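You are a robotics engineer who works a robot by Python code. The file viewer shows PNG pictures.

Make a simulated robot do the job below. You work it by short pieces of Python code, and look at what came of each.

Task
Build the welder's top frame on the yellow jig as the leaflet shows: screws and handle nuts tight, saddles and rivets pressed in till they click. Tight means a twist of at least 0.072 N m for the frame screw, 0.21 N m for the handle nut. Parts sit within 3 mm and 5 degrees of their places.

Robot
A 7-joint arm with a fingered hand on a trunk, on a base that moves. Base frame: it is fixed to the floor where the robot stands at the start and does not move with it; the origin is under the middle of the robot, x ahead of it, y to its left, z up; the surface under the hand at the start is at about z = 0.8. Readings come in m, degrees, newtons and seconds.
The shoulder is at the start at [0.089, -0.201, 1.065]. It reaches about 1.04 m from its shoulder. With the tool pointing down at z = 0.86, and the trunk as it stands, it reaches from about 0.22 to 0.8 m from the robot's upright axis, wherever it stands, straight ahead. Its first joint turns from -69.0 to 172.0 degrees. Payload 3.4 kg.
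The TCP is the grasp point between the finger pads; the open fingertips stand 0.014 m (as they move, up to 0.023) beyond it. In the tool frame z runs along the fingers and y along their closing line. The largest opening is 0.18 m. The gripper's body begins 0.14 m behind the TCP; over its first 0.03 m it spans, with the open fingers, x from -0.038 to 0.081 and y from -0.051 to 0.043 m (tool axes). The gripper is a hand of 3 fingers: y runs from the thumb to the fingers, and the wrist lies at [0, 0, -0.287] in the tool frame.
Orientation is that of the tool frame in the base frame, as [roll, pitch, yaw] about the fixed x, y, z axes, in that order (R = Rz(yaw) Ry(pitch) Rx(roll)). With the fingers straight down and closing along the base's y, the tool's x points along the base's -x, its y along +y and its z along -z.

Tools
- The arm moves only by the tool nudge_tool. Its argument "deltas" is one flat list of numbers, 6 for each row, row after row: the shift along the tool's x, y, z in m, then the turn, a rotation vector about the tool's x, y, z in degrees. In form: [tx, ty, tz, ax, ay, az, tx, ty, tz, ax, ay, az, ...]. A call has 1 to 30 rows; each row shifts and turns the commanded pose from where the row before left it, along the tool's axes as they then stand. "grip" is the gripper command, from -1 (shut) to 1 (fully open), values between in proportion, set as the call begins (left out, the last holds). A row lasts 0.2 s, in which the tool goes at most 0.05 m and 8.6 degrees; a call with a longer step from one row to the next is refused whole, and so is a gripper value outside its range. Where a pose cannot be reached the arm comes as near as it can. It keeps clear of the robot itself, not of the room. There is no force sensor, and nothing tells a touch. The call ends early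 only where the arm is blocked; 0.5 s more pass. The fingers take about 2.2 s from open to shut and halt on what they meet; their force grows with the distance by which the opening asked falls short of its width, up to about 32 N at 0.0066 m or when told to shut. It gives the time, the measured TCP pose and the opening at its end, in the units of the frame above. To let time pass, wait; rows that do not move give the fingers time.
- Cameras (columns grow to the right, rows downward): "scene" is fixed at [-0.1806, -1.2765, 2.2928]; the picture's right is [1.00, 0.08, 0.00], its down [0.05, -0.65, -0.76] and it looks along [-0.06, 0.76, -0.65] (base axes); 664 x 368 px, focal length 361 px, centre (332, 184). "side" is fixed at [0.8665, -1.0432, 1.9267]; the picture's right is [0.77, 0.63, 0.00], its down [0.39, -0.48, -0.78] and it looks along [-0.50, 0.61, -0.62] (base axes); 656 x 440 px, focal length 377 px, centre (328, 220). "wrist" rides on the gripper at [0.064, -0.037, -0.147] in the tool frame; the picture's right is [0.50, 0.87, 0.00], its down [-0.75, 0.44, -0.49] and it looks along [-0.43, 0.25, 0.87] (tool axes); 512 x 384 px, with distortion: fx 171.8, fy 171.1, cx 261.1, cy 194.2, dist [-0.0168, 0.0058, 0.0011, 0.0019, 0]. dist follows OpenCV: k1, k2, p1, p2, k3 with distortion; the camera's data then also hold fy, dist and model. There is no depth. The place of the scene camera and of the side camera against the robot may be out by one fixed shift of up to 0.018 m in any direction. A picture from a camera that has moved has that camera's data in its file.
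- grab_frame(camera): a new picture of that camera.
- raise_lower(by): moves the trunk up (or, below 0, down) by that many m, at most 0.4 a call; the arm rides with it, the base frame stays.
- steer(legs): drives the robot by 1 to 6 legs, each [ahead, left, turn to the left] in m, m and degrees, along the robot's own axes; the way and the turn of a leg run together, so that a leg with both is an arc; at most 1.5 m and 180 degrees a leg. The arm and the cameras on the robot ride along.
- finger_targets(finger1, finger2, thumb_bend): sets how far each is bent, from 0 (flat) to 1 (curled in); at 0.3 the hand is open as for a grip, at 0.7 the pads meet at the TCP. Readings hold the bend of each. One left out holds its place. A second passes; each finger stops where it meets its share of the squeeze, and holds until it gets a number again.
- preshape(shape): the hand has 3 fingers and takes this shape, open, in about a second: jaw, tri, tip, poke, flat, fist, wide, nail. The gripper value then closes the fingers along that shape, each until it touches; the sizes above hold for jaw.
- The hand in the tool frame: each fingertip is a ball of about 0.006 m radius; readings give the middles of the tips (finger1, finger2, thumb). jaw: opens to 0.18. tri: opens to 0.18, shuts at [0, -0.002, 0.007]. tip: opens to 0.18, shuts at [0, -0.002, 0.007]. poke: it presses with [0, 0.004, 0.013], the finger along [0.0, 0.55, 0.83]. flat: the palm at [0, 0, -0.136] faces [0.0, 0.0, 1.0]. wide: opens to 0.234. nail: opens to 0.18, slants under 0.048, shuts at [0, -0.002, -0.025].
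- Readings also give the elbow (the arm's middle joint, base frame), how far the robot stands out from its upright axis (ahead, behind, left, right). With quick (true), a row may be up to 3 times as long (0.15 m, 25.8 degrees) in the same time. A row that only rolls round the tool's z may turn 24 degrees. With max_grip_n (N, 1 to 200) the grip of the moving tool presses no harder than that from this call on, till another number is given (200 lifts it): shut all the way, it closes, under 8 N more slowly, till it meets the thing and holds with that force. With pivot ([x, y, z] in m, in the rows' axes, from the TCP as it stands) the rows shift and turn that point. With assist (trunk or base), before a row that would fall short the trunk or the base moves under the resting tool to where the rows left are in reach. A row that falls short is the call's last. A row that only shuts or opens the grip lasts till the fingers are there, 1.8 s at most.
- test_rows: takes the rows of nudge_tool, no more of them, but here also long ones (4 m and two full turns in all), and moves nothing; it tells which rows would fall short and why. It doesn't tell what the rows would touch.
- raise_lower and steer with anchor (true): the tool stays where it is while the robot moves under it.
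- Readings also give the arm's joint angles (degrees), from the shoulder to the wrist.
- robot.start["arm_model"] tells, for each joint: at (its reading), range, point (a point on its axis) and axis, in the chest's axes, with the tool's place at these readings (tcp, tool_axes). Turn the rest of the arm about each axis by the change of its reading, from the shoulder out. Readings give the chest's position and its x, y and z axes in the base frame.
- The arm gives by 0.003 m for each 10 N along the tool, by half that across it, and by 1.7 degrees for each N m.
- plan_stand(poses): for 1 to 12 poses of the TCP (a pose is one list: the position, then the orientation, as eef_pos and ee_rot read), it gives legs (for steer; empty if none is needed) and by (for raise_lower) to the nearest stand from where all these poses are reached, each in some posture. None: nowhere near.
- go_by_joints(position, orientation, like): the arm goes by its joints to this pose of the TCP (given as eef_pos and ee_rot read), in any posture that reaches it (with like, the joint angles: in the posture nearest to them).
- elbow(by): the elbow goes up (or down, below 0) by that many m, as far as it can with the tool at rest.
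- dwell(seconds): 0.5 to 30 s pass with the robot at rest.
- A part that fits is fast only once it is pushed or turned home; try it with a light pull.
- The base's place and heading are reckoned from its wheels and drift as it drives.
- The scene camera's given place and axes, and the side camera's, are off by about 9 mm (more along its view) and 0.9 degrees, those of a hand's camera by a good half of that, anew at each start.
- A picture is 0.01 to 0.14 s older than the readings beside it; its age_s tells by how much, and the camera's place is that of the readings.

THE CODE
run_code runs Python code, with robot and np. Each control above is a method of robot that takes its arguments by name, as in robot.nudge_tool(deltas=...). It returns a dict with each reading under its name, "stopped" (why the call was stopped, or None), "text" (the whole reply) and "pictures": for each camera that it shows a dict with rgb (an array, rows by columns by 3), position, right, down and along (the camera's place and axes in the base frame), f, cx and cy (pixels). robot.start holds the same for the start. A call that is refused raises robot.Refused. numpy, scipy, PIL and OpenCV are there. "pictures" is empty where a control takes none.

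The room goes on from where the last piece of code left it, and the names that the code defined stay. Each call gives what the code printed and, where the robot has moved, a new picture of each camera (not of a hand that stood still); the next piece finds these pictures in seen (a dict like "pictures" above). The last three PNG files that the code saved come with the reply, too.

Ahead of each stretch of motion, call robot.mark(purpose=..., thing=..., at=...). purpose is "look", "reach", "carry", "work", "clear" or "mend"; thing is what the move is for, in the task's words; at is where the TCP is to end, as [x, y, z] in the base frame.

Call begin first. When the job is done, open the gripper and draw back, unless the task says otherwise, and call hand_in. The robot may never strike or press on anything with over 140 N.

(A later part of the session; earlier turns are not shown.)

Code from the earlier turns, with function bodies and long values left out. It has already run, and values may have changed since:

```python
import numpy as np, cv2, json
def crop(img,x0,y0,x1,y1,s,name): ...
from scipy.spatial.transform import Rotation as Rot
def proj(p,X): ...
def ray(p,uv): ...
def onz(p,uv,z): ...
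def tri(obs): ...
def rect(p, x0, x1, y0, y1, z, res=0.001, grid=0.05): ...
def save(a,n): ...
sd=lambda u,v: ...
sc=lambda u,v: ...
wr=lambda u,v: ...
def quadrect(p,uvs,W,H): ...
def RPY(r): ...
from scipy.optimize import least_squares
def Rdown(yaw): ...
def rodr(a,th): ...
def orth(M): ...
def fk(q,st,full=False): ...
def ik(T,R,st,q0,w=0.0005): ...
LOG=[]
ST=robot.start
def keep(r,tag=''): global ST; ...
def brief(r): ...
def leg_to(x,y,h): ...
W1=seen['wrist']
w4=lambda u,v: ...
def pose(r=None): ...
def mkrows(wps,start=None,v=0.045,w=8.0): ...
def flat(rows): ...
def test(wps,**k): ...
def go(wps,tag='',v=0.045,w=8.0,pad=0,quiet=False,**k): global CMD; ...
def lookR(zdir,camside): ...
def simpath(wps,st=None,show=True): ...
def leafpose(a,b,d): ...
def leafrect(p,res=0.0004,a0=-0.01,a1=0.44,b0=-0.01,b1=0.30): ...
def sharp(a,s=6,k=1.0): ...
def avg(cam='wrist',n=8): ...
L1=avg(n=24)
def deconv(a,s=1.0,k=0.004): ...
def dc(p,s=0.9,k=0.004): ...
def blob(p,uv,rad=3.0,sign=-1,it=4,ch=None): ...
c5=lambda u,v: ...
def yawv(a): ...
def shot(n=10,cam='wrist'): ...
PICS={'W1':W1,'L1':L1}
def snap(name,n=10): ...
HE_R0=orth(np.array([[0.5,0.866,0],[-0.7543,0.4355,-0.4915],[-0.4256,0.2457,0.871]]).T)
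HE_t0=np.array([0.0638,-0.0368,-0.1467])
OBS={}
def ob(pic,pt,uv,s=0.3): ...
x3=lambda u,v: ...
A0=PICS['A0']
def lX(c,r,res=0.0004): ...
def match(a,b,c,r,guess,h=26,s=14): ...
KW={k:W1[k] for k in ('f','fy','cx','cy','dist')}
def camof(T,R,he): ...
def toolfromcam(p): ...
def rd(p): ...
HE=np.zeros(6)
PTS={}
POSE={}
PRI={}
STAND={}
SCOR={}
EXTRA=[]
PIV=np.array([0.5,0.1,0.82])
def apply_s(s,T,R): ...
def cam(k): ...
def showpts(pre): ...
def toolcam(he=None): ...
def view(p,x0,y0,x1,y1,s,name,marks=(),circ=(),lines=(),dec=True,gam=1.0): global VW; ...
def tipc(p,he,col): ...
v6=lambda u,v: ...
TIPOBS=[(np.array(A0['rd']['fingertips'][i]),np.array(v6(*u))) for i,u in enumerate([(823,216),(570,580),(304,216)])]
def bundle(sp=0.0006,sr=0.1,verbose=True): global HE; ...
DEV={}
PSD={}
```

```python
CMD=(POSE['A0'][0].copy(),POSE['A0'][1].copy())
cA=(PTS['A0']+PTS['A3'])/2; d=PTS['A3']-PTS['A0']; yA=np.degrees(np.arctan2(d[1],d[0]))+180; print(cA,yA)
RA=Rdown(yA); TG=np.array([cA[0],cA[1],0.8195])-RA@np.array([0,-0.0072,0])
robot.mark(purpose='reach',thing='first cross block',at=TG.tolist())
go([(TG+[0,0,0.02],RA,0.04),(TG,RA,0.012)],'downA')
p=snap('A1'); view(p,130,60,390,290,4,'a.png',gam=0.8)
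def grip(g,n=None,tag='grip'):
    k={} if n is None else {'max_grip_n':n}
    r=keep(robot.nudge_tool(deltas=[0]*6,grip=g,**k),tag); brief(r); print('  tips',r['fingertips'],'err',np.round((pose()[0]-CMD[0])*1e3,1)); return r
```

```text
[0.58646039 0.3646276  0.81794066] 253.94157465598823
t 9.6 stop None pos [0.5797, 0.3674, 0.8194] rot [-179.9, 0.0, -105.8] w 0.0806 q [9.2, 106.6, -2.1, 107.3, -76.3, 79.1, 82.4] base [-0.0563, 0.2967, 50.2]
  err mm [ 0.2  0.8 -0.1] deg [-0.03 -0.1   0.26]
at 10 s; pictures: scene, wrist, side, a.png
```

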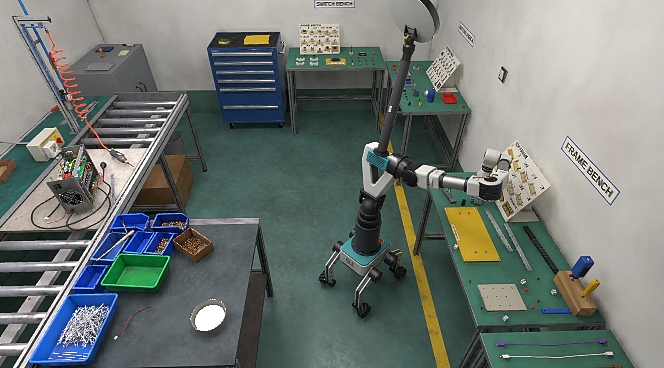

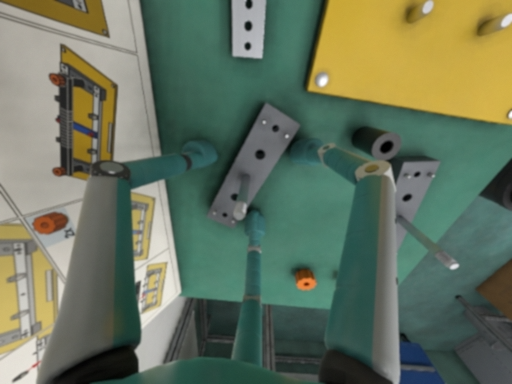

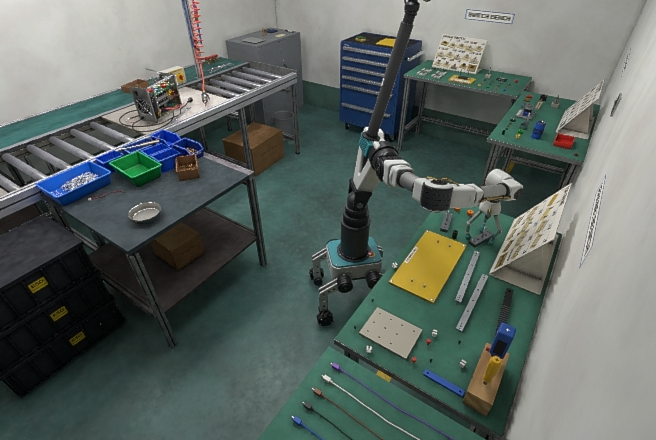

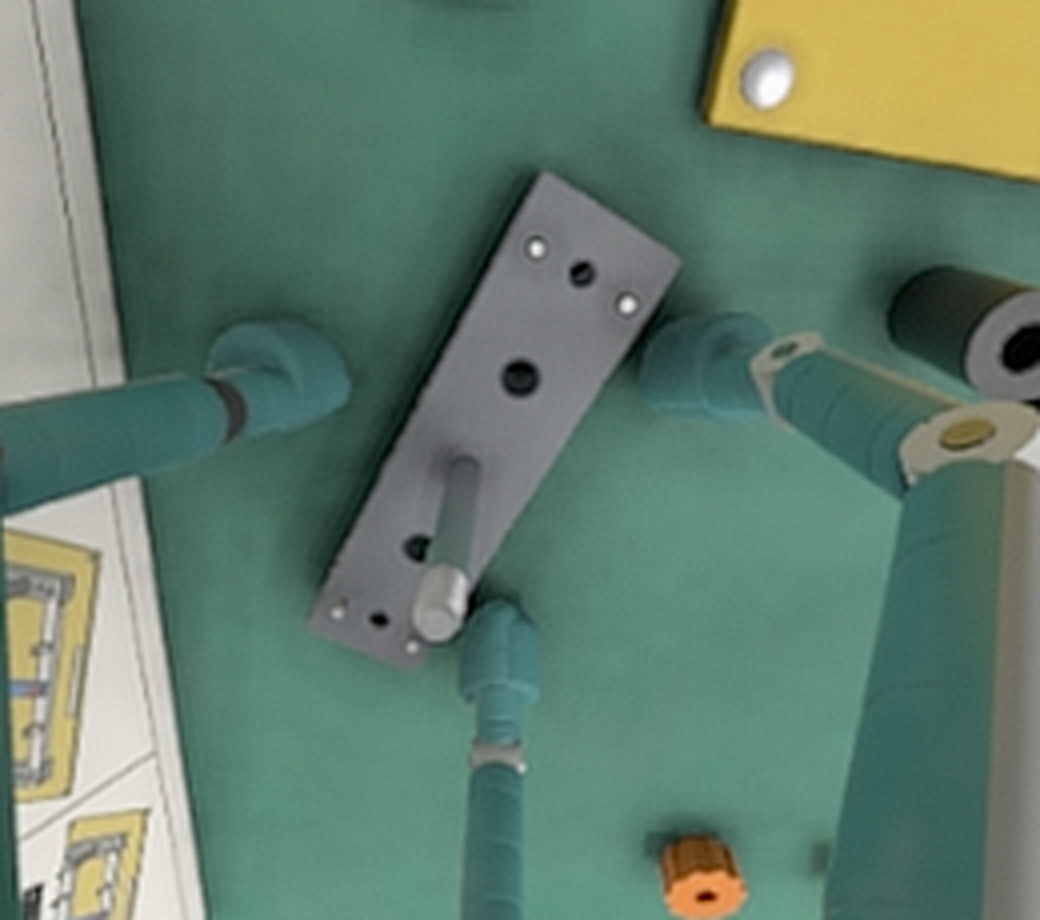

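```python
def auto(k,spec,off=(0,0),s=0.3):
    c=cam(k)
    for n,rm,sign,ch in spec:
        X=PTS[n] if n in PTS else GUESS[n]; uv=proj(c,X)+off
        if not(4<uv[0]<508 and 4<uv[1]<380): print('out',n); continue
        rad=max(2.2,1.25*max(np.linalg.norm(proj(c,X+rm*np.array(d))-proj(c,X)) for d in ([1,0,0],[0,1,0],[.7,.7,0],[.7,-.7,0]))+1.0)
        u=blob(PICS[k],uv,rad,sign,ch=ch); ob(k,n,u,s); print(n,np.round(u-uv,1),end='; ')
    print()
GUESS={}
GUESS['B1']=onz(cam('W1'),OBS[('W1','B1')][0],0.818)
auto('A1',[('A0',.0023,-1,None),('A1',.0035,-1,None),('A3',.0023,-1,None),('R0',.002,-1,None),('R1',.0023,-1,None),('R2',.002,-1,None),('B0',.0023,-1,None),('B1',.0035,-1,None),('N0',.003,-1,[1,0,0])])
ob('A1','Astud',VW(437,617),0.6)
bundle(); showpts(('A','P','J','R','B','N'))
c=cam('A1'); z=PTS['A1'][2]
P4=[onz(c,VW(*u),z) for u in [(545,170),(682,260),(410,670),(306,625)]]; print(np.round(P4,4),[np.linalg.norm(P4[i]-P4[(i+1)%4]) for i in range(4)])
r=grip(-1,25)
p=snap('A2'); view(p,130,60,390,290,4,'a.png',gam=0.8)
```

```text
A0 [-0.2 -0.9]; A1 [-0.2 -0.8]; A3 [-0.2 -0.2]; R0 [ 0.1 -1.5]; R1 [ 0.  -1.4]; R2 [ 0.1 -6.3]; B0 [ 0.5 -0.8]; B1 [-0.1 -0.7]; N0 [ 0.  -0.1]; 
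HE mm [ 1.87  9.56 -4.33] deg [ 0.164 -0.529 -0.145] +- [0.95 0.72 0.75] [0.12 0.16 0.17] cost 20.0 71
W1 n 27 rms 0.24 d [0.1 0.2 0. ] [ 0.06 -0.01 -0.02] [('Astud', [-1.2, 0.4])]
L1 n 24 rms 0.11 d [ 0.1  0.4 -0.5] [-0.   -0.04 -0.  ] []
A0 n 24 rms 0.11 d [-0.2 -1.   0.5] [-0.06  0.   -0.02] []
A1 n 10 rms 0.11 d [-0.1  0.4 -0.1] [-0.   -0.    0.02] []
A0 [572.4 314.3 818.5]
A1 [579.5 339.2 818.2]
A3 [600.9 413.9 818.7]
B0 [429.4 321.2 817.4]
R0 [607.3 265.6 811. ]
R1 [609.2 254.8 811.2]
R2 [610.  245.3 820.9]
Astud [586.2 363.7 880.2]
N0 [470.8 505.  820. ]
N1 [407.3 497.1 819.7]
PLf [502.3 222.9 822.4]
PLn [450.8 217.6 821.9]
JLf [545.4 272.1 810.8]
JLn [379.8 254.4 808.7]
B1 [422.1 346.  817.4]
[[0.5848 0.2976 0.8182]
 [0.5529 0.3068 0.8182]
 [0.5898 0.43   0.8182]
 [0.6204 0.4214 0.8182]] [np.float64(0.03320259473095534), np.float64(0.12856479163503856), np.float64(0.0317648084842565), np.float64(0.12879751028428277)]
t 11.5 stop None pos [0.5797, 0.3675, 0.8194] rot [-179.9, 0.0, -105.8] w 0.0435 q [9.0, 106.6, -2.0, 107.2, -76.3, 79.1, 82.4] base [-0.0563, 0.2967, 50.2]
  tips [[0.0234, 0.0151, 0.0081], [-0.0247, 0.0153, 0.0084], [0.0001, -0.0301, 0.0087]] err [ 0.2  0.9 -0.1]
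at 11 s; pictures: scene, wrist, side, a.png
```

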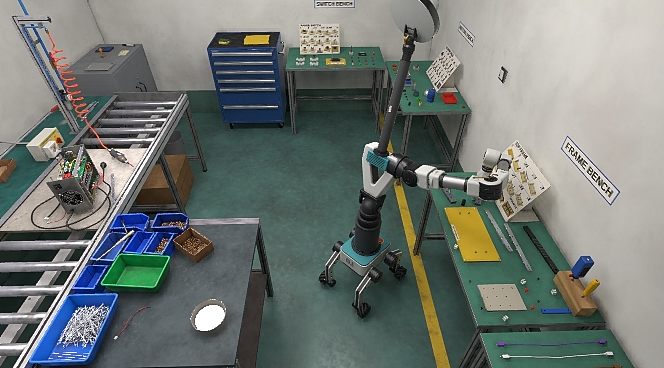

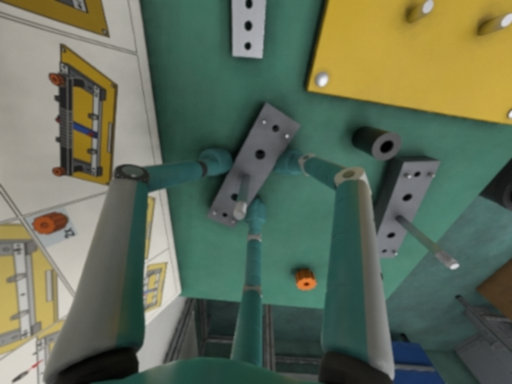

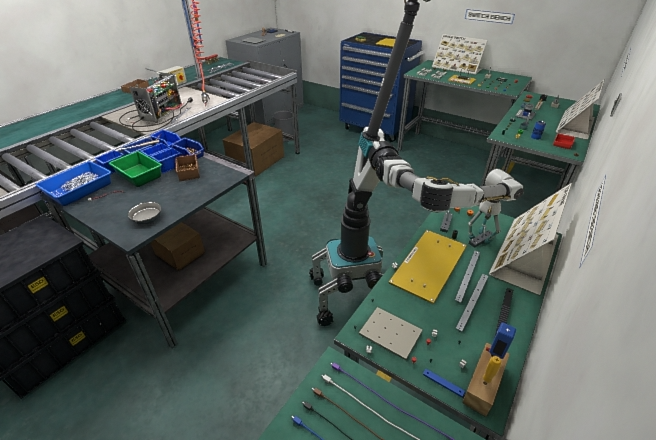

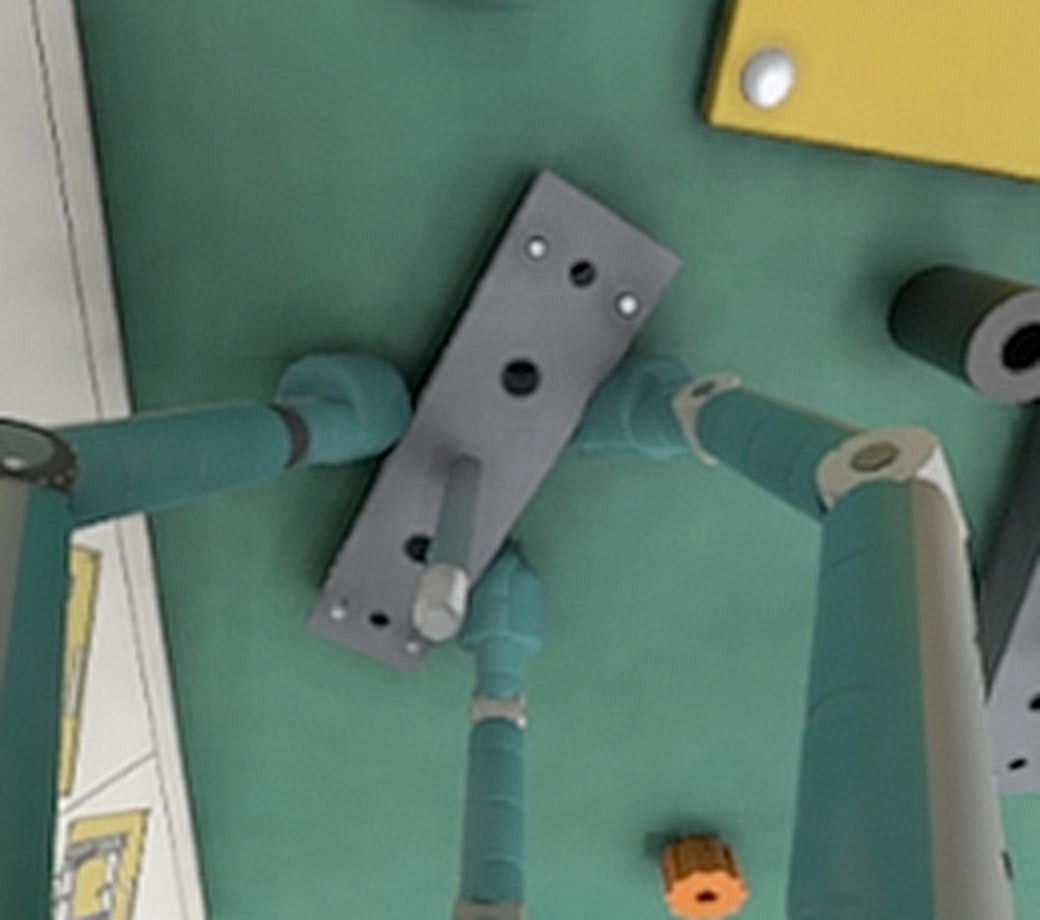

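```python
del OBS[('A1','R2')]; del PTS['R2']
JY=5.95
RJ=Rdown(180+JY)
def arc(T0,R0,T1,R1,h0=0.04,n=None,z=None):
    pass
T0,R0=CMD
Tm=np.array([0.500,0.015,0.875])
wps=[(T0+[0,0,0.015],R0,0.015),(T0+[-0.005,-0.01,0.05],R0,0.036),(Tm,RJ)]
simpath(wps)
robot.mark(purpose='carry',thing='first cross block',at=[0.505,-0.051,0.825])
go(wps,'carryA')
p=snap('A3'); view(p,0,0,512,384,3,'a.png',gam=0.8)
```

```text
[ 10 107  -2 106 -75  80  81] 0.0
[ 17 108  -5 106 -73  85  80] 0.0
[ 37 116 -30 111 -69  79  85] 0.0
[ 46 125 -44 114 -66  74  87] 0.0
[ 53 132 -55 116 -64  71  90] 0.0
[ 57 139 -64 116 -62  70  91] 0.0
[ 60 145 -71 114 -61  69  93] 0.0
[ 72 147 -76 111 -67  77  99] 0.0
[ 72 147 -76 111 -67  77  99] 0.0
t 15.3 stop None pos [0.4995, 0.0165, 0.8745] rot [-179.8, -0.3, -174.0] w 0.0357 q [80.0, 145.3, -74.5, 111.7, -72.1, 84.5, 102.5] base [-0.0563, 0.2967, 50.2]
  err mm [-0.5  1.5 -0.5] deg [-0.23  0.28  0.05]
at 15 s; pictures: scene, wrist, side, a.png
```

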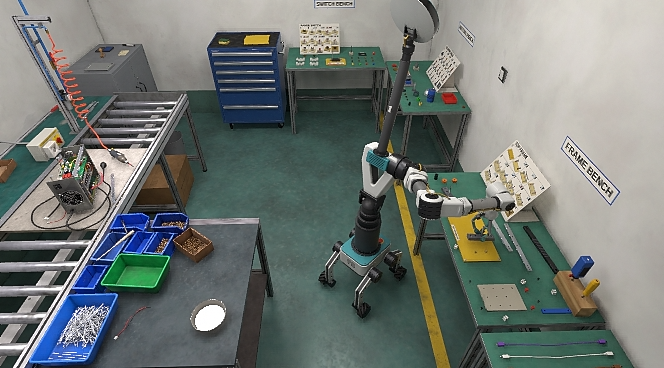

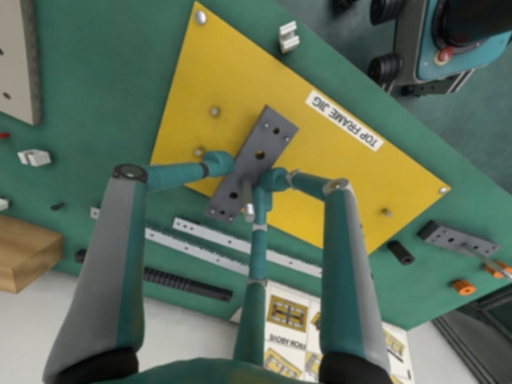

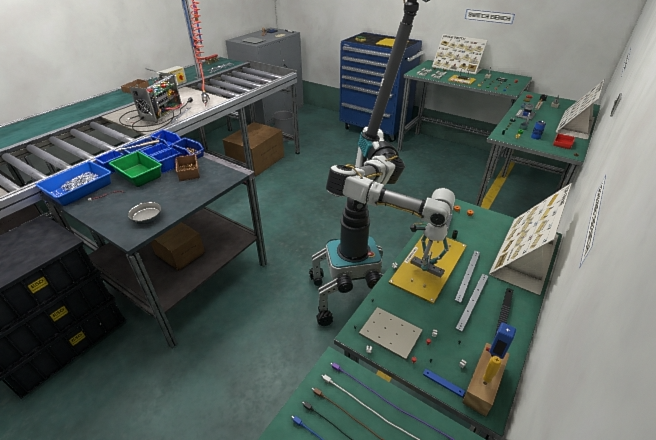

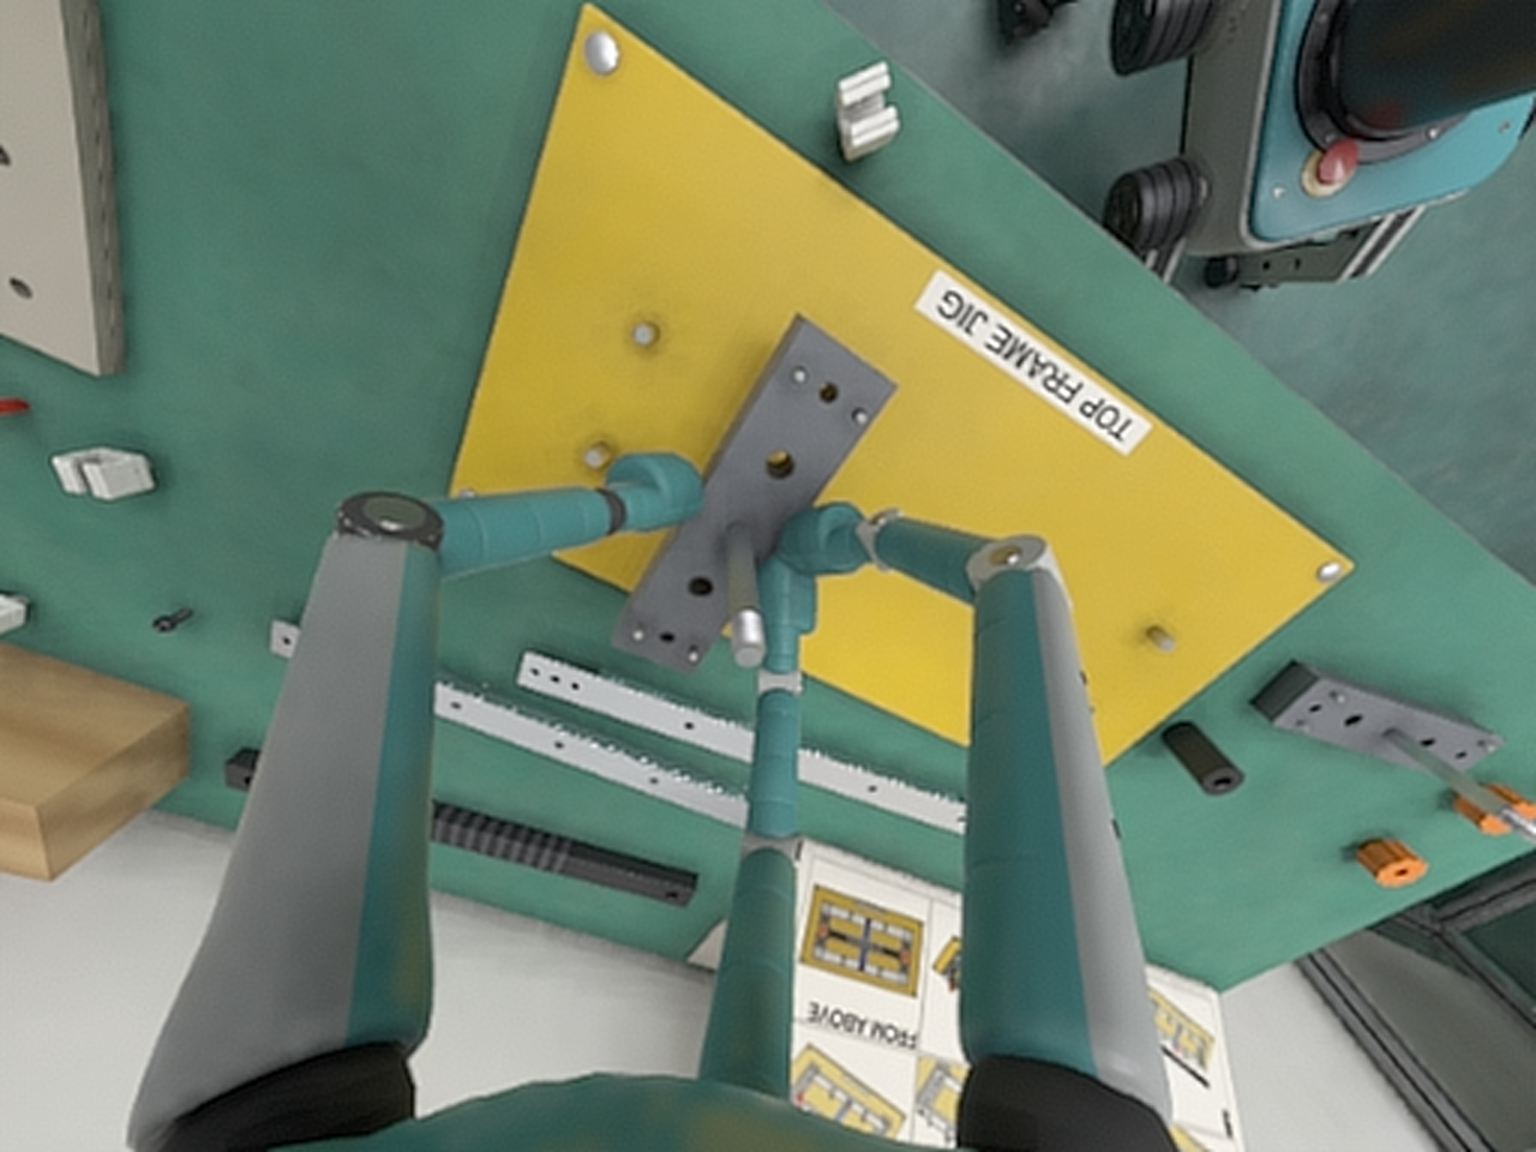

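```python
print(ST['fingertips'],ST['bend'])
A3=PICS['A3']
a=view(A3,190,90,320,240,7,None,gam=0.8); b=view(A3,180,90,240,170,13,None,gam=0.9)
save(a,'a.png'); save(b,'b.png')
view(A3,400,170,512,310,8,'c.png',gam=0.8)
```

```text
[[0.0028, 0.012, 0.0033], [-0.0058, 0.0114, 0.003], [0.0004, -0.0287, 0.0058]] [0.7, 0.69, 0.59]
at 15 s; pictures: a.png, b.png, c.png
```

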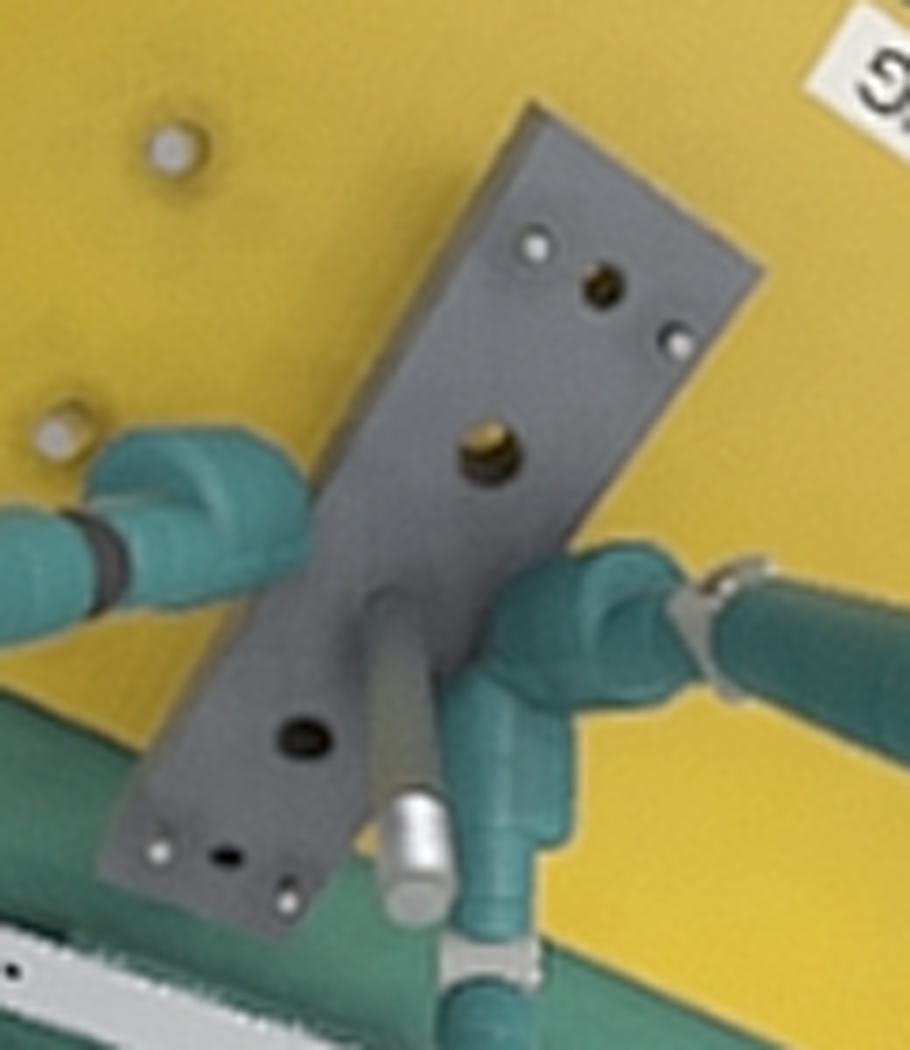

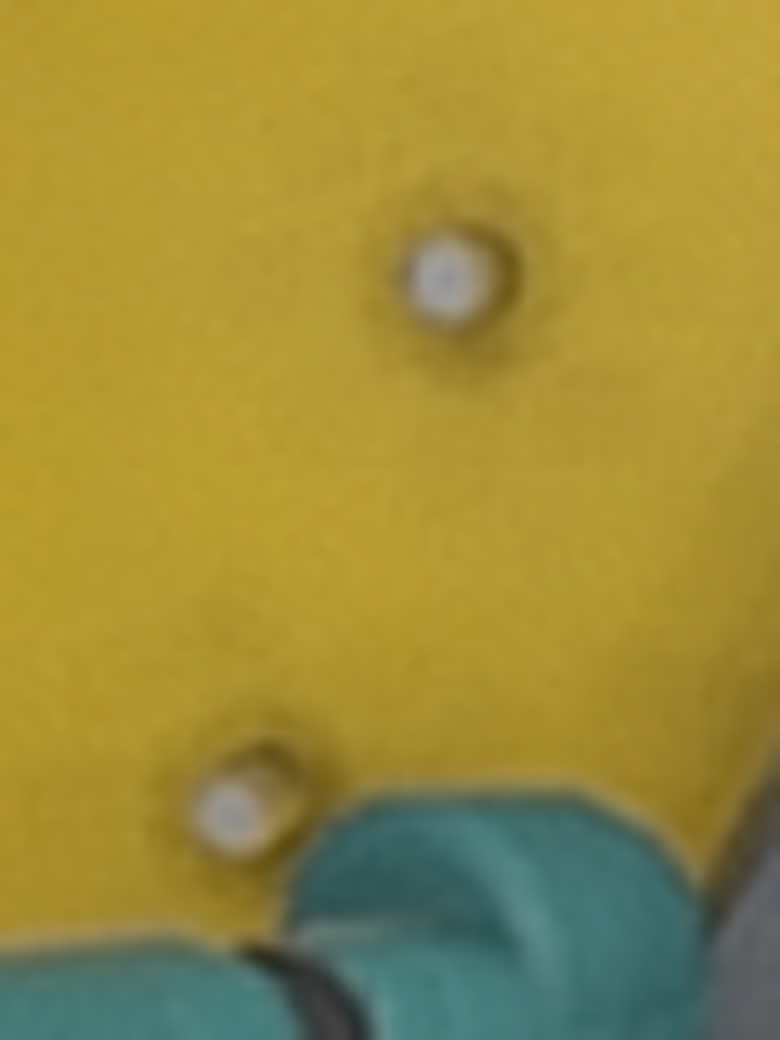

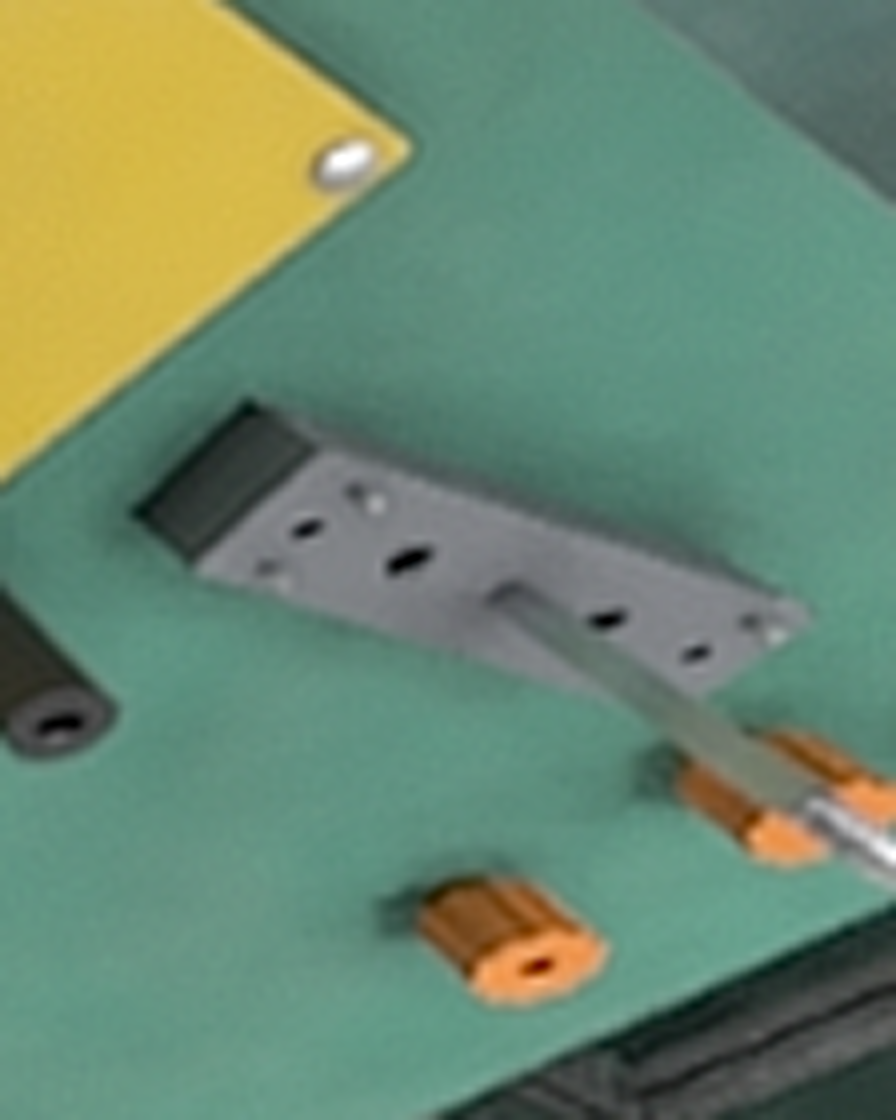

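```python
v8=lambda u,v:(400+(u+.5)/8-.5,170+(v+.5)/8-.5)
v7=lambda u,v:(190+(u+.5)/7-.5,90+(v+.5)/7-.5)
for n,u,r_ in [('B0',(307,527),2.8),('B1',(408,560),4),('B2',(607,619),3.2),('B3',(696,653),2.6),('S0',(60,721),3.5)]: ob('A3',n,blob(A3,v8(*u),r_))
ob('A3','N0',blob(A3,v8(536,964),3,ch=[1,0,0])); ob('A3','JLn',blob(A3,v8(345,163),5,1,ch=[0,0,1]),0.5)
ob('A3','PLn',x3(1166,643),0.6)
ob('A3','JcLn',v8(418,148),0.5); ob('A0','JcLn',x3(1268,357),0.5); ob('W1','JcLn',w4(1180,327),0.6)
ob('A0','JcLf',x3(877,293),0.5); ob('W1','JcLf',w4(868,432),0.6); ob('A1','JcLf',(130+(708+.5)/4-.5,60+(124+.5)/4-.5),0.5)
auto('A2',[('R0',.002,-1,None),('R1',.0023,-1,None),('B0',.0023,-1,None),('B1',.0035,-1,None),('N0',.003,-1,[1,0,0])])
bundle()
GUESS['B2']=PTS['B2']
auto('A2',[('B2',.0035,-1,None),('B3',.0023,-1,None)])
ob('A3','lf868_610',proj(cam('A3'),PTS['lf868_610'])*0+blob(A3,x3(908,957),3,1,ch=[1,-1,0]),0.7)
bundle(); showpts(('A','P','J','R','B','N','S'))
def pnp(c,M,UV,T0,R0,sg=None):
    M=np.array(M,float);UV=np.array(UV,float); sg=np.ones(len(M)) if sg is None else np.array(sg)
    f=lambda x:((proj(c,M@(Rot.from_rotvec(x[3:]).as_matrix()@R0).T+T0+x[:3])-UV)/sg[:,None]).ravel()
    s=least_squares(f,np.zeros(6),x_scale=0.01); x=s.x
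    return T0+x[:3],Rot.from_rotvec(x[3:]).as_matrix()@R0,np.round(s.fun.reshape(-1,2)*sg[:,None],1)
FLIP=np.diag([1.,-1,-1])
M=[(.052,0,0),(.026,0,0),(-.026,0,0),(-.052,0,0),(.052,.011,.004),(.052,-.011,.004),(-.052,.011,.004),(-.052,-.011,.004),(.064,-.016,0),(0,0,.0618)]
v4=lambda u,v:(130+(u+.5)/4-.5,60+(v+.5)/4-.5)
UV2=[v4(*u) for u in [(582,273),(520,378),(420,548),(379,619),(536,248),(627,304),(338,611),(413,647),(682,260),(437,617)]]
UV3=[v7(*u) for u in [(603,286),(490,454),(305,738),(226,857),(535,246),(680,345),(159,851),(288,901),(765,268),(416,897)]]
for UV in (UV2,UV3):
    t,Rb,e=pnp(toolcam(),M,UV,np.array([0,-0.007,0.001]),FLIP); print(np.round(t*1e3,1),np.round(np.degrees(Rot.from_matrix(Rb@FLIP).as_rotvec()),1),e.tolist())
c=cam('A3'); zp=(PTS['PLf'][2]+PTS['PLn'][2])/2
PRn=onz(c,blob(A3,v7(171,150),5,1,ch=[0,0,1]),zp); PRf=onz(c,blob(A3,v7(53,437),4.5,1,ch=[0,0,1]),zp); print(PRn,PRf,np.linalg.norm(PRn-PRf),np.degrees(np.arctan2(*(PRf-PRn)[1::-1])))
d=(PTS['PLf']+PTS['PLn']-PRn-PRf)/2; print(np.linalg.norm(d),np.degrees(np.arctan2(d[1],d[0]))-90)
```

```text
R0 [ 0.2 -0.7]; R1 [ 0.1 -0.8]; B0 [ 0.3 -0.4]; B1 [ 0.3 -0.3]; N0 [ 0. -0.]; 
HE mm [ 1.54  9.6  -4.51] deg [ 0.167 -0.432 -0.016] +- [0.79 0.63 0.71] [0.11 0.12 0.12] cost 16.1 99
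W1 n 31 rms 0.23 d [0.2 0.1 0.1] [ 0.06 -0.02 -0.01] [('Astud', [-1.2, 0.5])]
L1 n 24 rms 0.10 d [ 0.1  0.2 -0.6] [-0.02 -0.05  0.  ] []
A0 n 26 rms 0.09 d [-0.1 -0.9  0.4] [-0.05  0.01  0.01] []
A1 n 10 rms 0.09 d [-0.2  0.3  0. ] [-0.03 -0.02  0.  ] []
A2 n 5 rms 0.05 d [-0.2  0.3 -0.1] [-0.02  0.01 -0.01] []
A3 n 9 rms 0.08 d [ 0.1 -0.   0.1] [ 0.04 -0.01 -0.02] []
B2 [-0.4 -0.2]; B3 [-0.2  0.1]; 
HE mm [ 1.59  9.59 -4.52] deg [ 0.147 -0.435 -0.014] +- [0.79 0.63 0.71] [0.1  0.12 0.12] cost 16.5 105
W1 n 31 rms 0.23 d [0.2 0.1 0.1] [ 0.05 -0.02 -0.02] [('Astud', [-1.2, 0.5])]
L1 n 24 rms 0.10 d [ 0.2  0.2 -0.7] [-0.01 -0.05 -0.01] []
A0 n 26 rms 0.09 d [-0.1 -0.9  0.4] [-0.05  0.01  0.01] []
A1 n 10 rms 0.09 d [-0.3  0.3  0. ] [-0.03 -0.02  0.  ] []
A2 n 7 rms 0.05 d [-0.2  0.3 -0. ] [-0.02  0.01 -0.  ] []
A3 n 10 rms 0.11 d [ 0.1 -0.   0.1] [ 0.04 -0.02 -0.02] []
A0 [571.9 314.6 818.3]
A1 [579.  339.6 817.8]
A3 [600.6 414.4 818.5]
B0 [429.  321.5 818.1]
R0 [606.6 265.8 811.3]
R1 [608.5 255.  811.6]
Astud [585.8 364.2 880.1]
N0 [470.3 505.8 819.9]
N1 [406.8 497.7 820. ]
S0 [485.5 304.7 835.4]
PLf [501.5 223.1 822. ]
PLn [449.7 217.6 821. ]
JLf [544.8 272.4 810.2]
JLn [379.5 255.1 810. ]
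B1 [421.4 346.5 817.9]
B2 [406.2 396.3 817.6]
B3 [399.1 421.1 817.8]
R2 [610.5 244.3 811.8]
JcLn [370.9 262.5 810. ]
JcLf [554.  281.9 808.9]
[ 0.  -7.4  1.8] [-0.2 -0.4  0.3] [[0.1, -0.0], [0.2, -0.1], [0.1, 0.3], [-0.0, 0.2], [0.4, -0.3], [0.3, -0.2], [0.0, 0.1], [-0.0, -0.5], [-0.9, 0.3], [-0.2, 0.2]]
[-1.7 -7.9  5.9] [8.3 0.3 3.2] [[0.2, -0.0], [0.1, 0.5], [-0.1, 0.4], [0.1, 0.2], [0.1, -0.3], [0.1, -0.6], [0.0, -0.3], [-0.0, -0.3], [-0.4, 0.4], [-0.0, 0.1]]
[ 0.47810656 -0.05370748  0.82152574] [ 0.52970543 -0.04833304  0.82152574] 0.05187801473194819 5.946370884110102
0.2728331795681555 5.953082478421365
at 15 s; pictures: none, as the robot has not moved
```

```python
ob('A3','PRn',proj(c,PRn),0.4); ob('A3','PRf',proj(c,PRf),0.4)
PRI['PRn']=(PRn,np.array([.01,.01,.0004])); PRI['PRf']=(PRf,np.array([.01,.01,.0004]))
def Rz(a): return RPY([0,0,a]).as_matrix()
def toolfor(Pw,Rw,t,Rb):  # tool pose that puts the part (t,Rb in tool) at Pw,Rw
    R=Rw@Rb.T; return np.array(Pw)-R@t,R
CR=(PRn+PRf)/2; JY=5.95
CMD=POSE['A3']
Th,Rh=toolfor([CR[0],CR[1],0.8395],Rz(180+JY),t,Rb); print(Th,Rot.from_matrix(Rh).as_euler('xyz',degrees=True))
wps=[(Th+[0,0.008,0.008],Rh,0.02,3),(Th,Rh,0.012)]
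test(wps)
go(wps,'hoverA')
p=snap('A4'); view(p,0,0,512,384,3,'a.png',gam=0.8); view(p,190,90,320,240,7,'b.png',gam=0.8); print(ST['fingertips'])
```

```text
[ 0.50105008 -0.04446461  0.84647353] [ 171.70079923    0.49253108 -170.91378754]
4 rows: every row is in reach
fingertips at the last pose, as now bent (base frame): [[0.498, -0.034, 0.845], [0.506, -0.033, 0.845], [0.506, -0.072, 0.836]]
t 16.7 stop None pos [0.5016, -0.0457, 0.8474] rot [171.7, 1.0, -171.0] w 0.0365 q [88.4, 147.5, -84.0, 100.6, -70.0, 85.2, 83.7] base [-0.0563, 0.2967, 50.2]
  err mm [ 0.5 -1.2  0.9] deg [ 0.08 -0.5  -0.09]
[[0.002, 0.0103, 0.0028], [-0.006, 0.0111, 0.0033], [0.0004, -0.0287, 0.0058]]
at 17 s; pictures: scene, wrist, side, a.png, b.png
```

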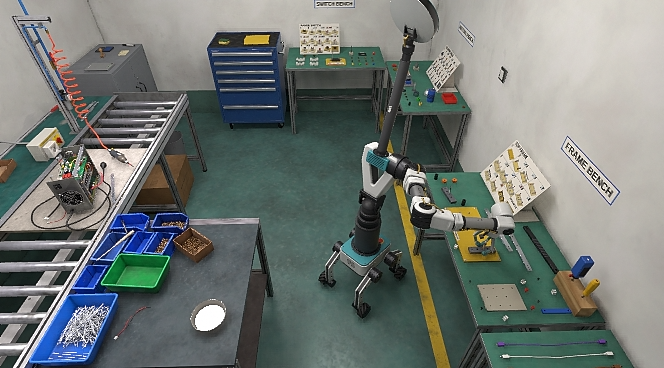

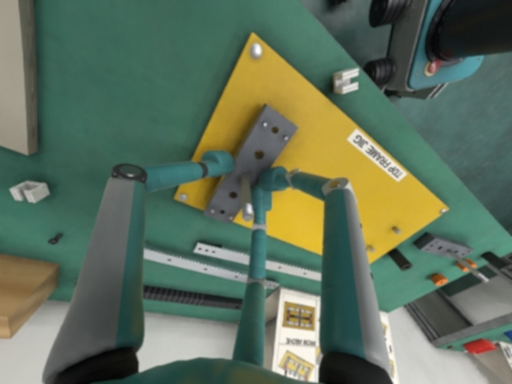

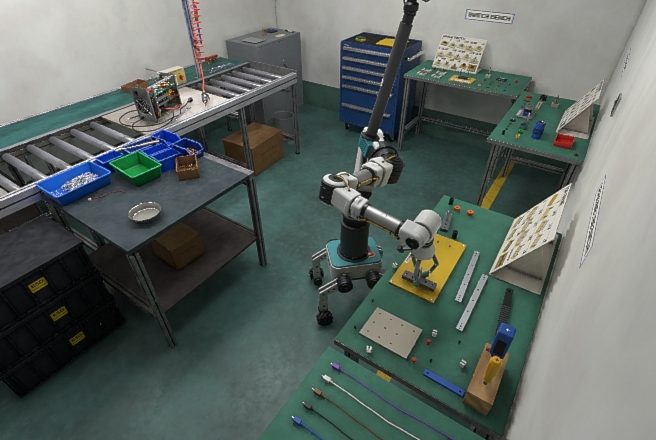

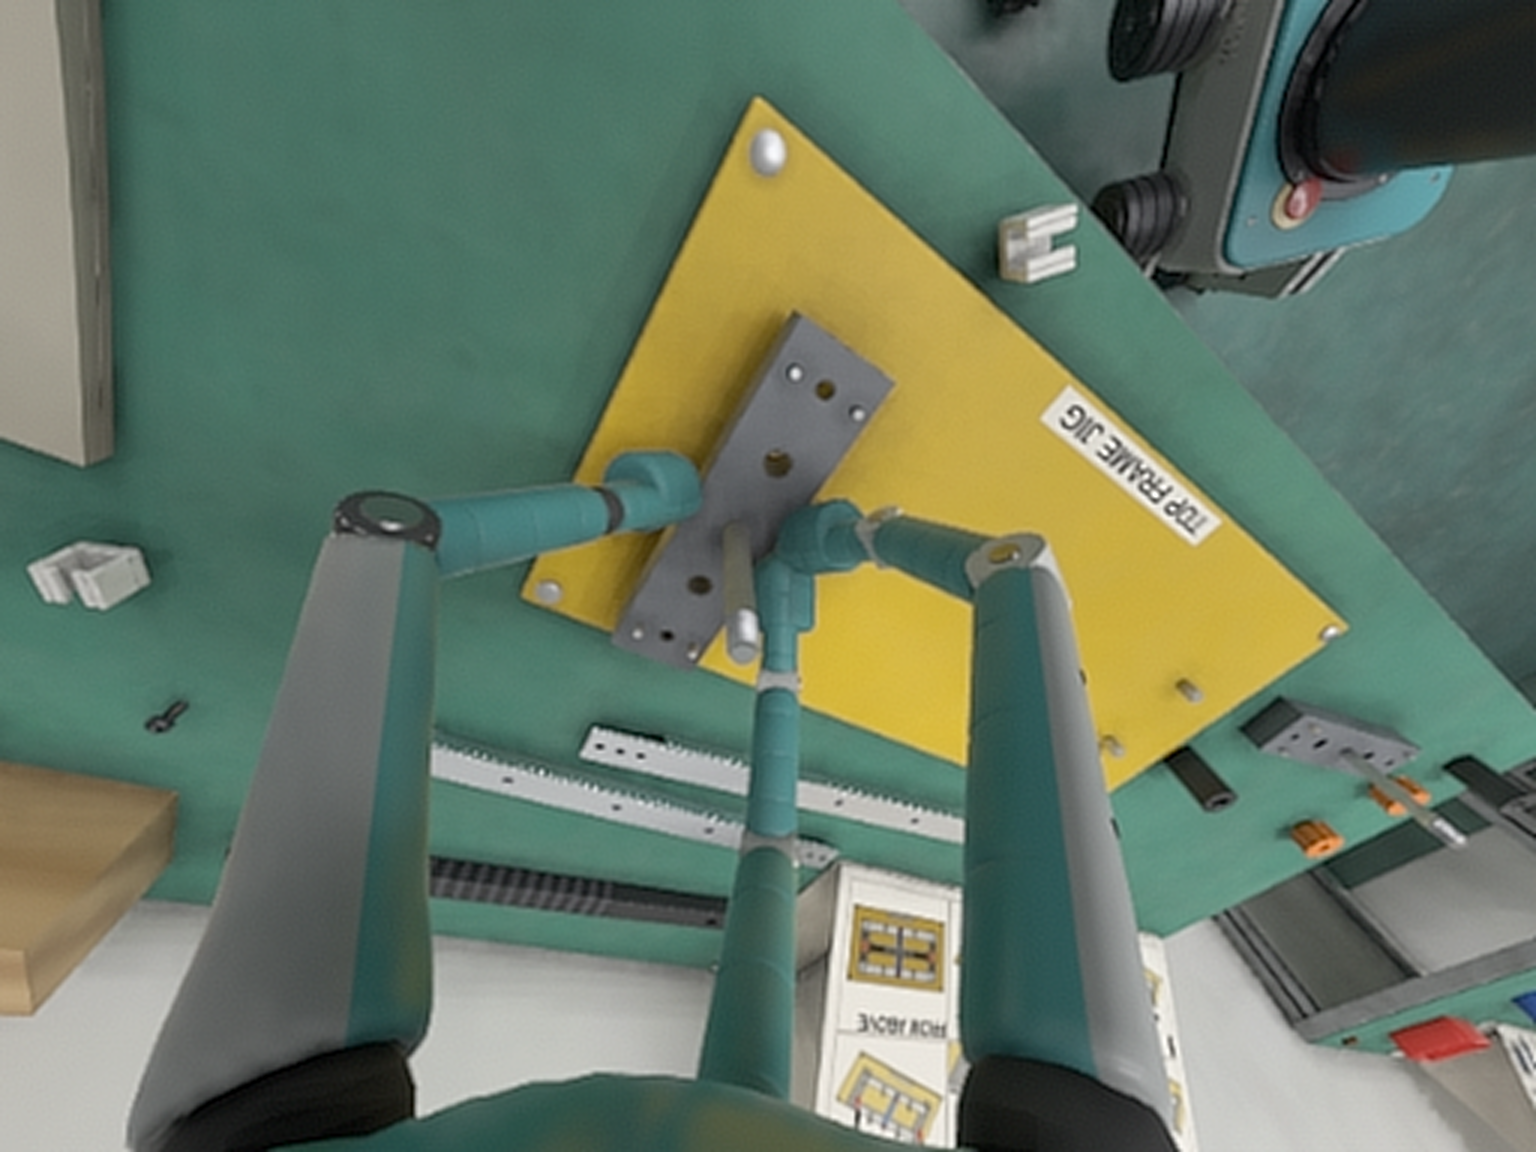

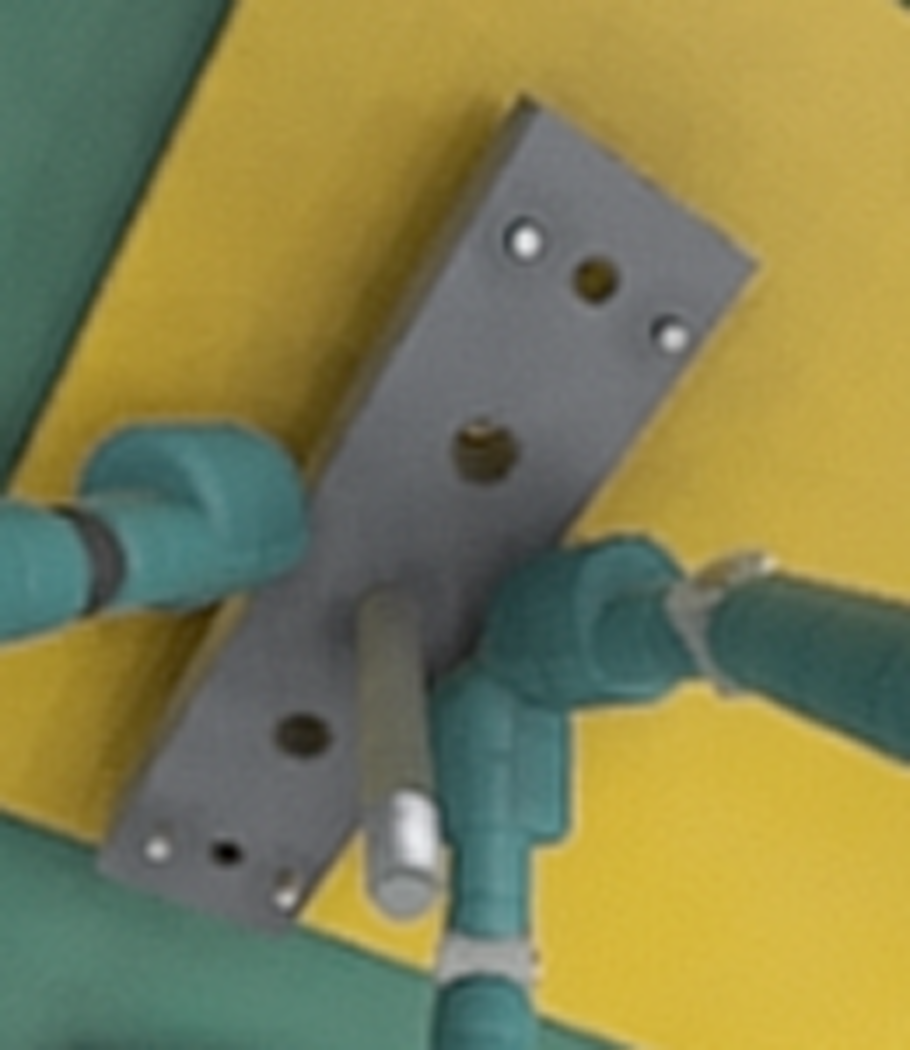

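```python
def edgepts(p,c,X0,X1,ch=(1,0,0),sign=0,search=3.0,n=40,mask=None,thr=8):
    im=p.get('f32',p['rgb']).astype(np.float32); g=cv2.GaussianBlur(im@np.array(ch,np.float32),(0,0),0.5); out=[]
    X0=np.array(X0,float);X1=np.array(X1,float)
    for t_ in np.linspace(0,1,n):
        X=X0+(X1-X0)*t_; u=proj(c,X); d=proj(c,X+(X1-X0)*1e-3)-u
        if not(5<u[0]<506 and 5<u[1]<378): continue
        d/=np.linalg.norm(d); nn=np.array([-d[1],d[0]]); s=np.arange(-search-1.5,search+1.51,0.125)
        P_=u[None,None]+s[:,None,None]*nn+np.array([-1,0,1.])[None,:,None]*d
        pr=cv2.remap(g,P_[...,0].astype(np.float32),P_[...,1].astype(np.float32),cv2.INTER_CUBIC).mean(1)
        gr=np.gradient(pr,s); gr=np.abs(gr) if sign==0 else gr*sign; i=12+gr[12:-12].argmax()
        if gr[i]<thr or i in(12,len(s)-13): continue
        w_=np.clip(gr[i-12:i+13]-0.5*gr[i],0,None); out.append(u+nn*(w_@s[i-12:i+13])/w_.sum())
    return np.array(out)
UC=dict(KW,position=np.zeros(3),right=np.eye(3)[0],down=np.eye(3)[1],along=np.eye(3)[2])
def fitline(U):
    D_=np.array([ray(UC,u) for u in U]); D_=D_/D_[:,2:]; best=None; rng=np.random.default_rng(0)
    for i in range(100):
        a,b=rng.choice(len(D_),2,replace=False); l=np.cross(D_[a],D_[b]); l/=np.linalg.norm(l[:2])+1e-12; k=np.abs(D_@l)*171<0.3
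        if best is None or k.sum()>best.sum(): best=k
    Q=D_[best]; m=Q.mean(0); n_=np.linalg.svd(Q[:,:2]-m[:2])[2][1]
    return np.r_[n_,-n_@m[:2]],best.sum()
def corner(k,Xc,Xa,Xb,L=0.1,**kw):
    c=cam(k); ls=[]
    for Xo in (Xa,Xb):
        d=(Xo-Xc)/np.linalg.norm(Xo-Xc); U=edgepts(PICS[k],c,Xc+d*0.003,Xc+d*min(L,np.linalg.norm(Xo-Xc)*0.95),**kw)
        if len(U)<8: return None
        l,m=fitline(U)
        if m<12: return None
        ls.append(l)
    x=np.cross(*ls); return proj(UC,x/x[2])
def jigguess():
    a,b=PTS['JcLn'],PTS['JcLf']; e=-yawv(JY+90)*0.369
    return [a,b,PTS.get('JcRf',b+e),PTS.get('JcRn',a+e)]
JN=['JcLn','JcLf','JcRf','JcRn']
def jigobs(k,which=range(4),search=3.0,s=0.2):
    Q=jigguess(); c=cam(k)
    for i in which:
        u=corner(k,Q[i],Q[i-1],Q[(i+1)%4],search=search)
        if u is not None:
            e=u-proj(c,Q[i])
            if np.abs(e).max()<search*1.5: ob(k,JN[i],u,s)
            print(k,JN[i],np.round(e,1),end='; ')
    print()
print(onz(cam('A3'),x3(587,2),0.8095),onz(cam('A4'),x3(757,95),0.8095),onz(cam('A4'),x3(521,597),0.8095))
PTS['JcRn']=onz(cam('A4'),x3(757,95),0.8095);PTS['JcRf']=onz(cam('A4'),x3(521,597),0.8095)
jigobs('W1',[0,1]);jigobs('A0',[0,1]);jigobs('A1',[1]);jigobs('A2',[1]);jigobs('A3');jigobs('A4')
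A4=PICS['A4']
for i,(a,b) in enumerate([((535,672),(599,746)),((555,679),(620,751)),((575,687),(641,756)),((689,726),None),((873,789),(915,821))]):
    ob('A3','Q%d'%i,blob(A3,x3(*a),2.5))
    if b: ob('A4','Q%d'%i,blob(A4,x3(*b),2.4))
auto('A4',[('B0',.0023,-1,None),('B1',.0035,-1,None)])
bundle(); showpts(('J','P','Q'))
UV4=[v7(*u) for u in [(595,281),(486,452),(302,735),(226,853),(526,241),(672,336),(157,848),(286,897),(761,263),(407,890)]]
def inhand(k,M,UV,t,Rb,sg=None):
    t,Rb,e=pnp(toolcam(),M,UV,t,Rb,sg); T,R=POSE[k] if k in POSE else rd(PICS[k])
    print('in tool',np.round(t*1e3,1),np.round(np.degrees(Rot.from_matrix(Rb@FLIP).as_rotvec()),1),'res',np.abs(e).max())
    print('world',np.round((T+R@t)*1e3,1),np.round(Rot.from_matrix(R@Rb).as_euler('xyz',degrees=True),2)); return t,Rb
t,Rb=inhand('A4',M,UV4,t,Rb); CR=(PTS['PRn']+PTS['PRf'])/2; print(CR,np.degrees(np.arctan2(*(PTS['PRf']-PTS['PRn'])[1::-1])))
```

```text
[ 0.41015272 -0.11263189  0.8095    ] [ 0.4096398  -0.11425921  0.8095    ] [ 0.59336082 -0.09563281  0.8095    ]
W1 JcLn [0.1 0.2]; W1 JcLf [-0.4  0.2]; 
A0 JcLn [-0.7  0.2]; A0 JcLf [-0.3 -0.1]; 
A1 JcLf [ 0.  -0.5]; 
A2 JcLf [-0.1 -0.5]; 
A3 JcLn [-0.2  0.1]; A3 JcRf [0.2 1.1]; A3 JcRn [0.6 1.3]; 
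A4 JcLn [-0.3 -0.6]; A4 JcRf [-0.6 -0.1]; A4 JcRn [-0.3 -0.5]; 
B0 [-0.2 -0.5]; B1 [-0.2 -0.4]; 
HE mm [ 1.56  9.53 -4.47] deg [ 0.144 -0.421  0.011] +- [0.77 0.61 0.7 ] [0.1  0.11 0.11] cost 18.8 123
W1 n 31 rms 0.20 d [0.3 0.1 0.2] [ 0.05 -0.03 -0.02] [('Astud', [-1.2, 0.5])]
L1 n 24 rms 0.10 d [ 0.1  0.1 -0.7] [-0.02 -0.05 -0.01] []
A0 n 26 rms 0.08 d [-0.  -0.9  0.5] [-0.06  0.02  0.01] []
A1 n 10 rms 0.08 d [-0.2  0.4 -0.1] [-0.02 -0.02  0.01] []
A2 n 8 rms 0.05 d [-0.2  0.4 -0.1] [-0.02  0.    0.  ] []
A3 n 18 rms 0.10 d [-0.2 -0.3  0.1] [ 0.03 -0.06 -0.03] []
A4 n 9 rms 0.09 d [0.3 0.3 0.1] [0.02 0.04 0.01] []
PLf [501.4 223.1 822.2]
PLn [449.5 217.5 820.9]
JLf [544.7 272.4 810.2]
JLn [379.3 255.  809.8]
JcLn [370.8 262.9 809.3]
JcLf [554.7 281.9 811.2]
JcRn [ 409.5 -114.4  807.8]
JcRf [595.5 -95.9 807.7]
PRn [477.8 -54.  821.5]
PRf [529.4 -48.6 821.5]
Q0 [658.9 -25.3 810.6]
Q1 [657.5 -14.4 810.2]
Q2 [655.7  -3.6 809.9]
Q4 [622.8 179.7 810.3]
in tool [-1.7 -8.6  6.4] [7.9 0.4 2.8] res 0.8
world [504.4 -52.5 839.1] [  -0.39    0.34 -173.72]
[ 0.50358398 -0.05130343  0.82152565] 5.911688825253235
at 17 s; pictures: none, as the robot has not moved
```

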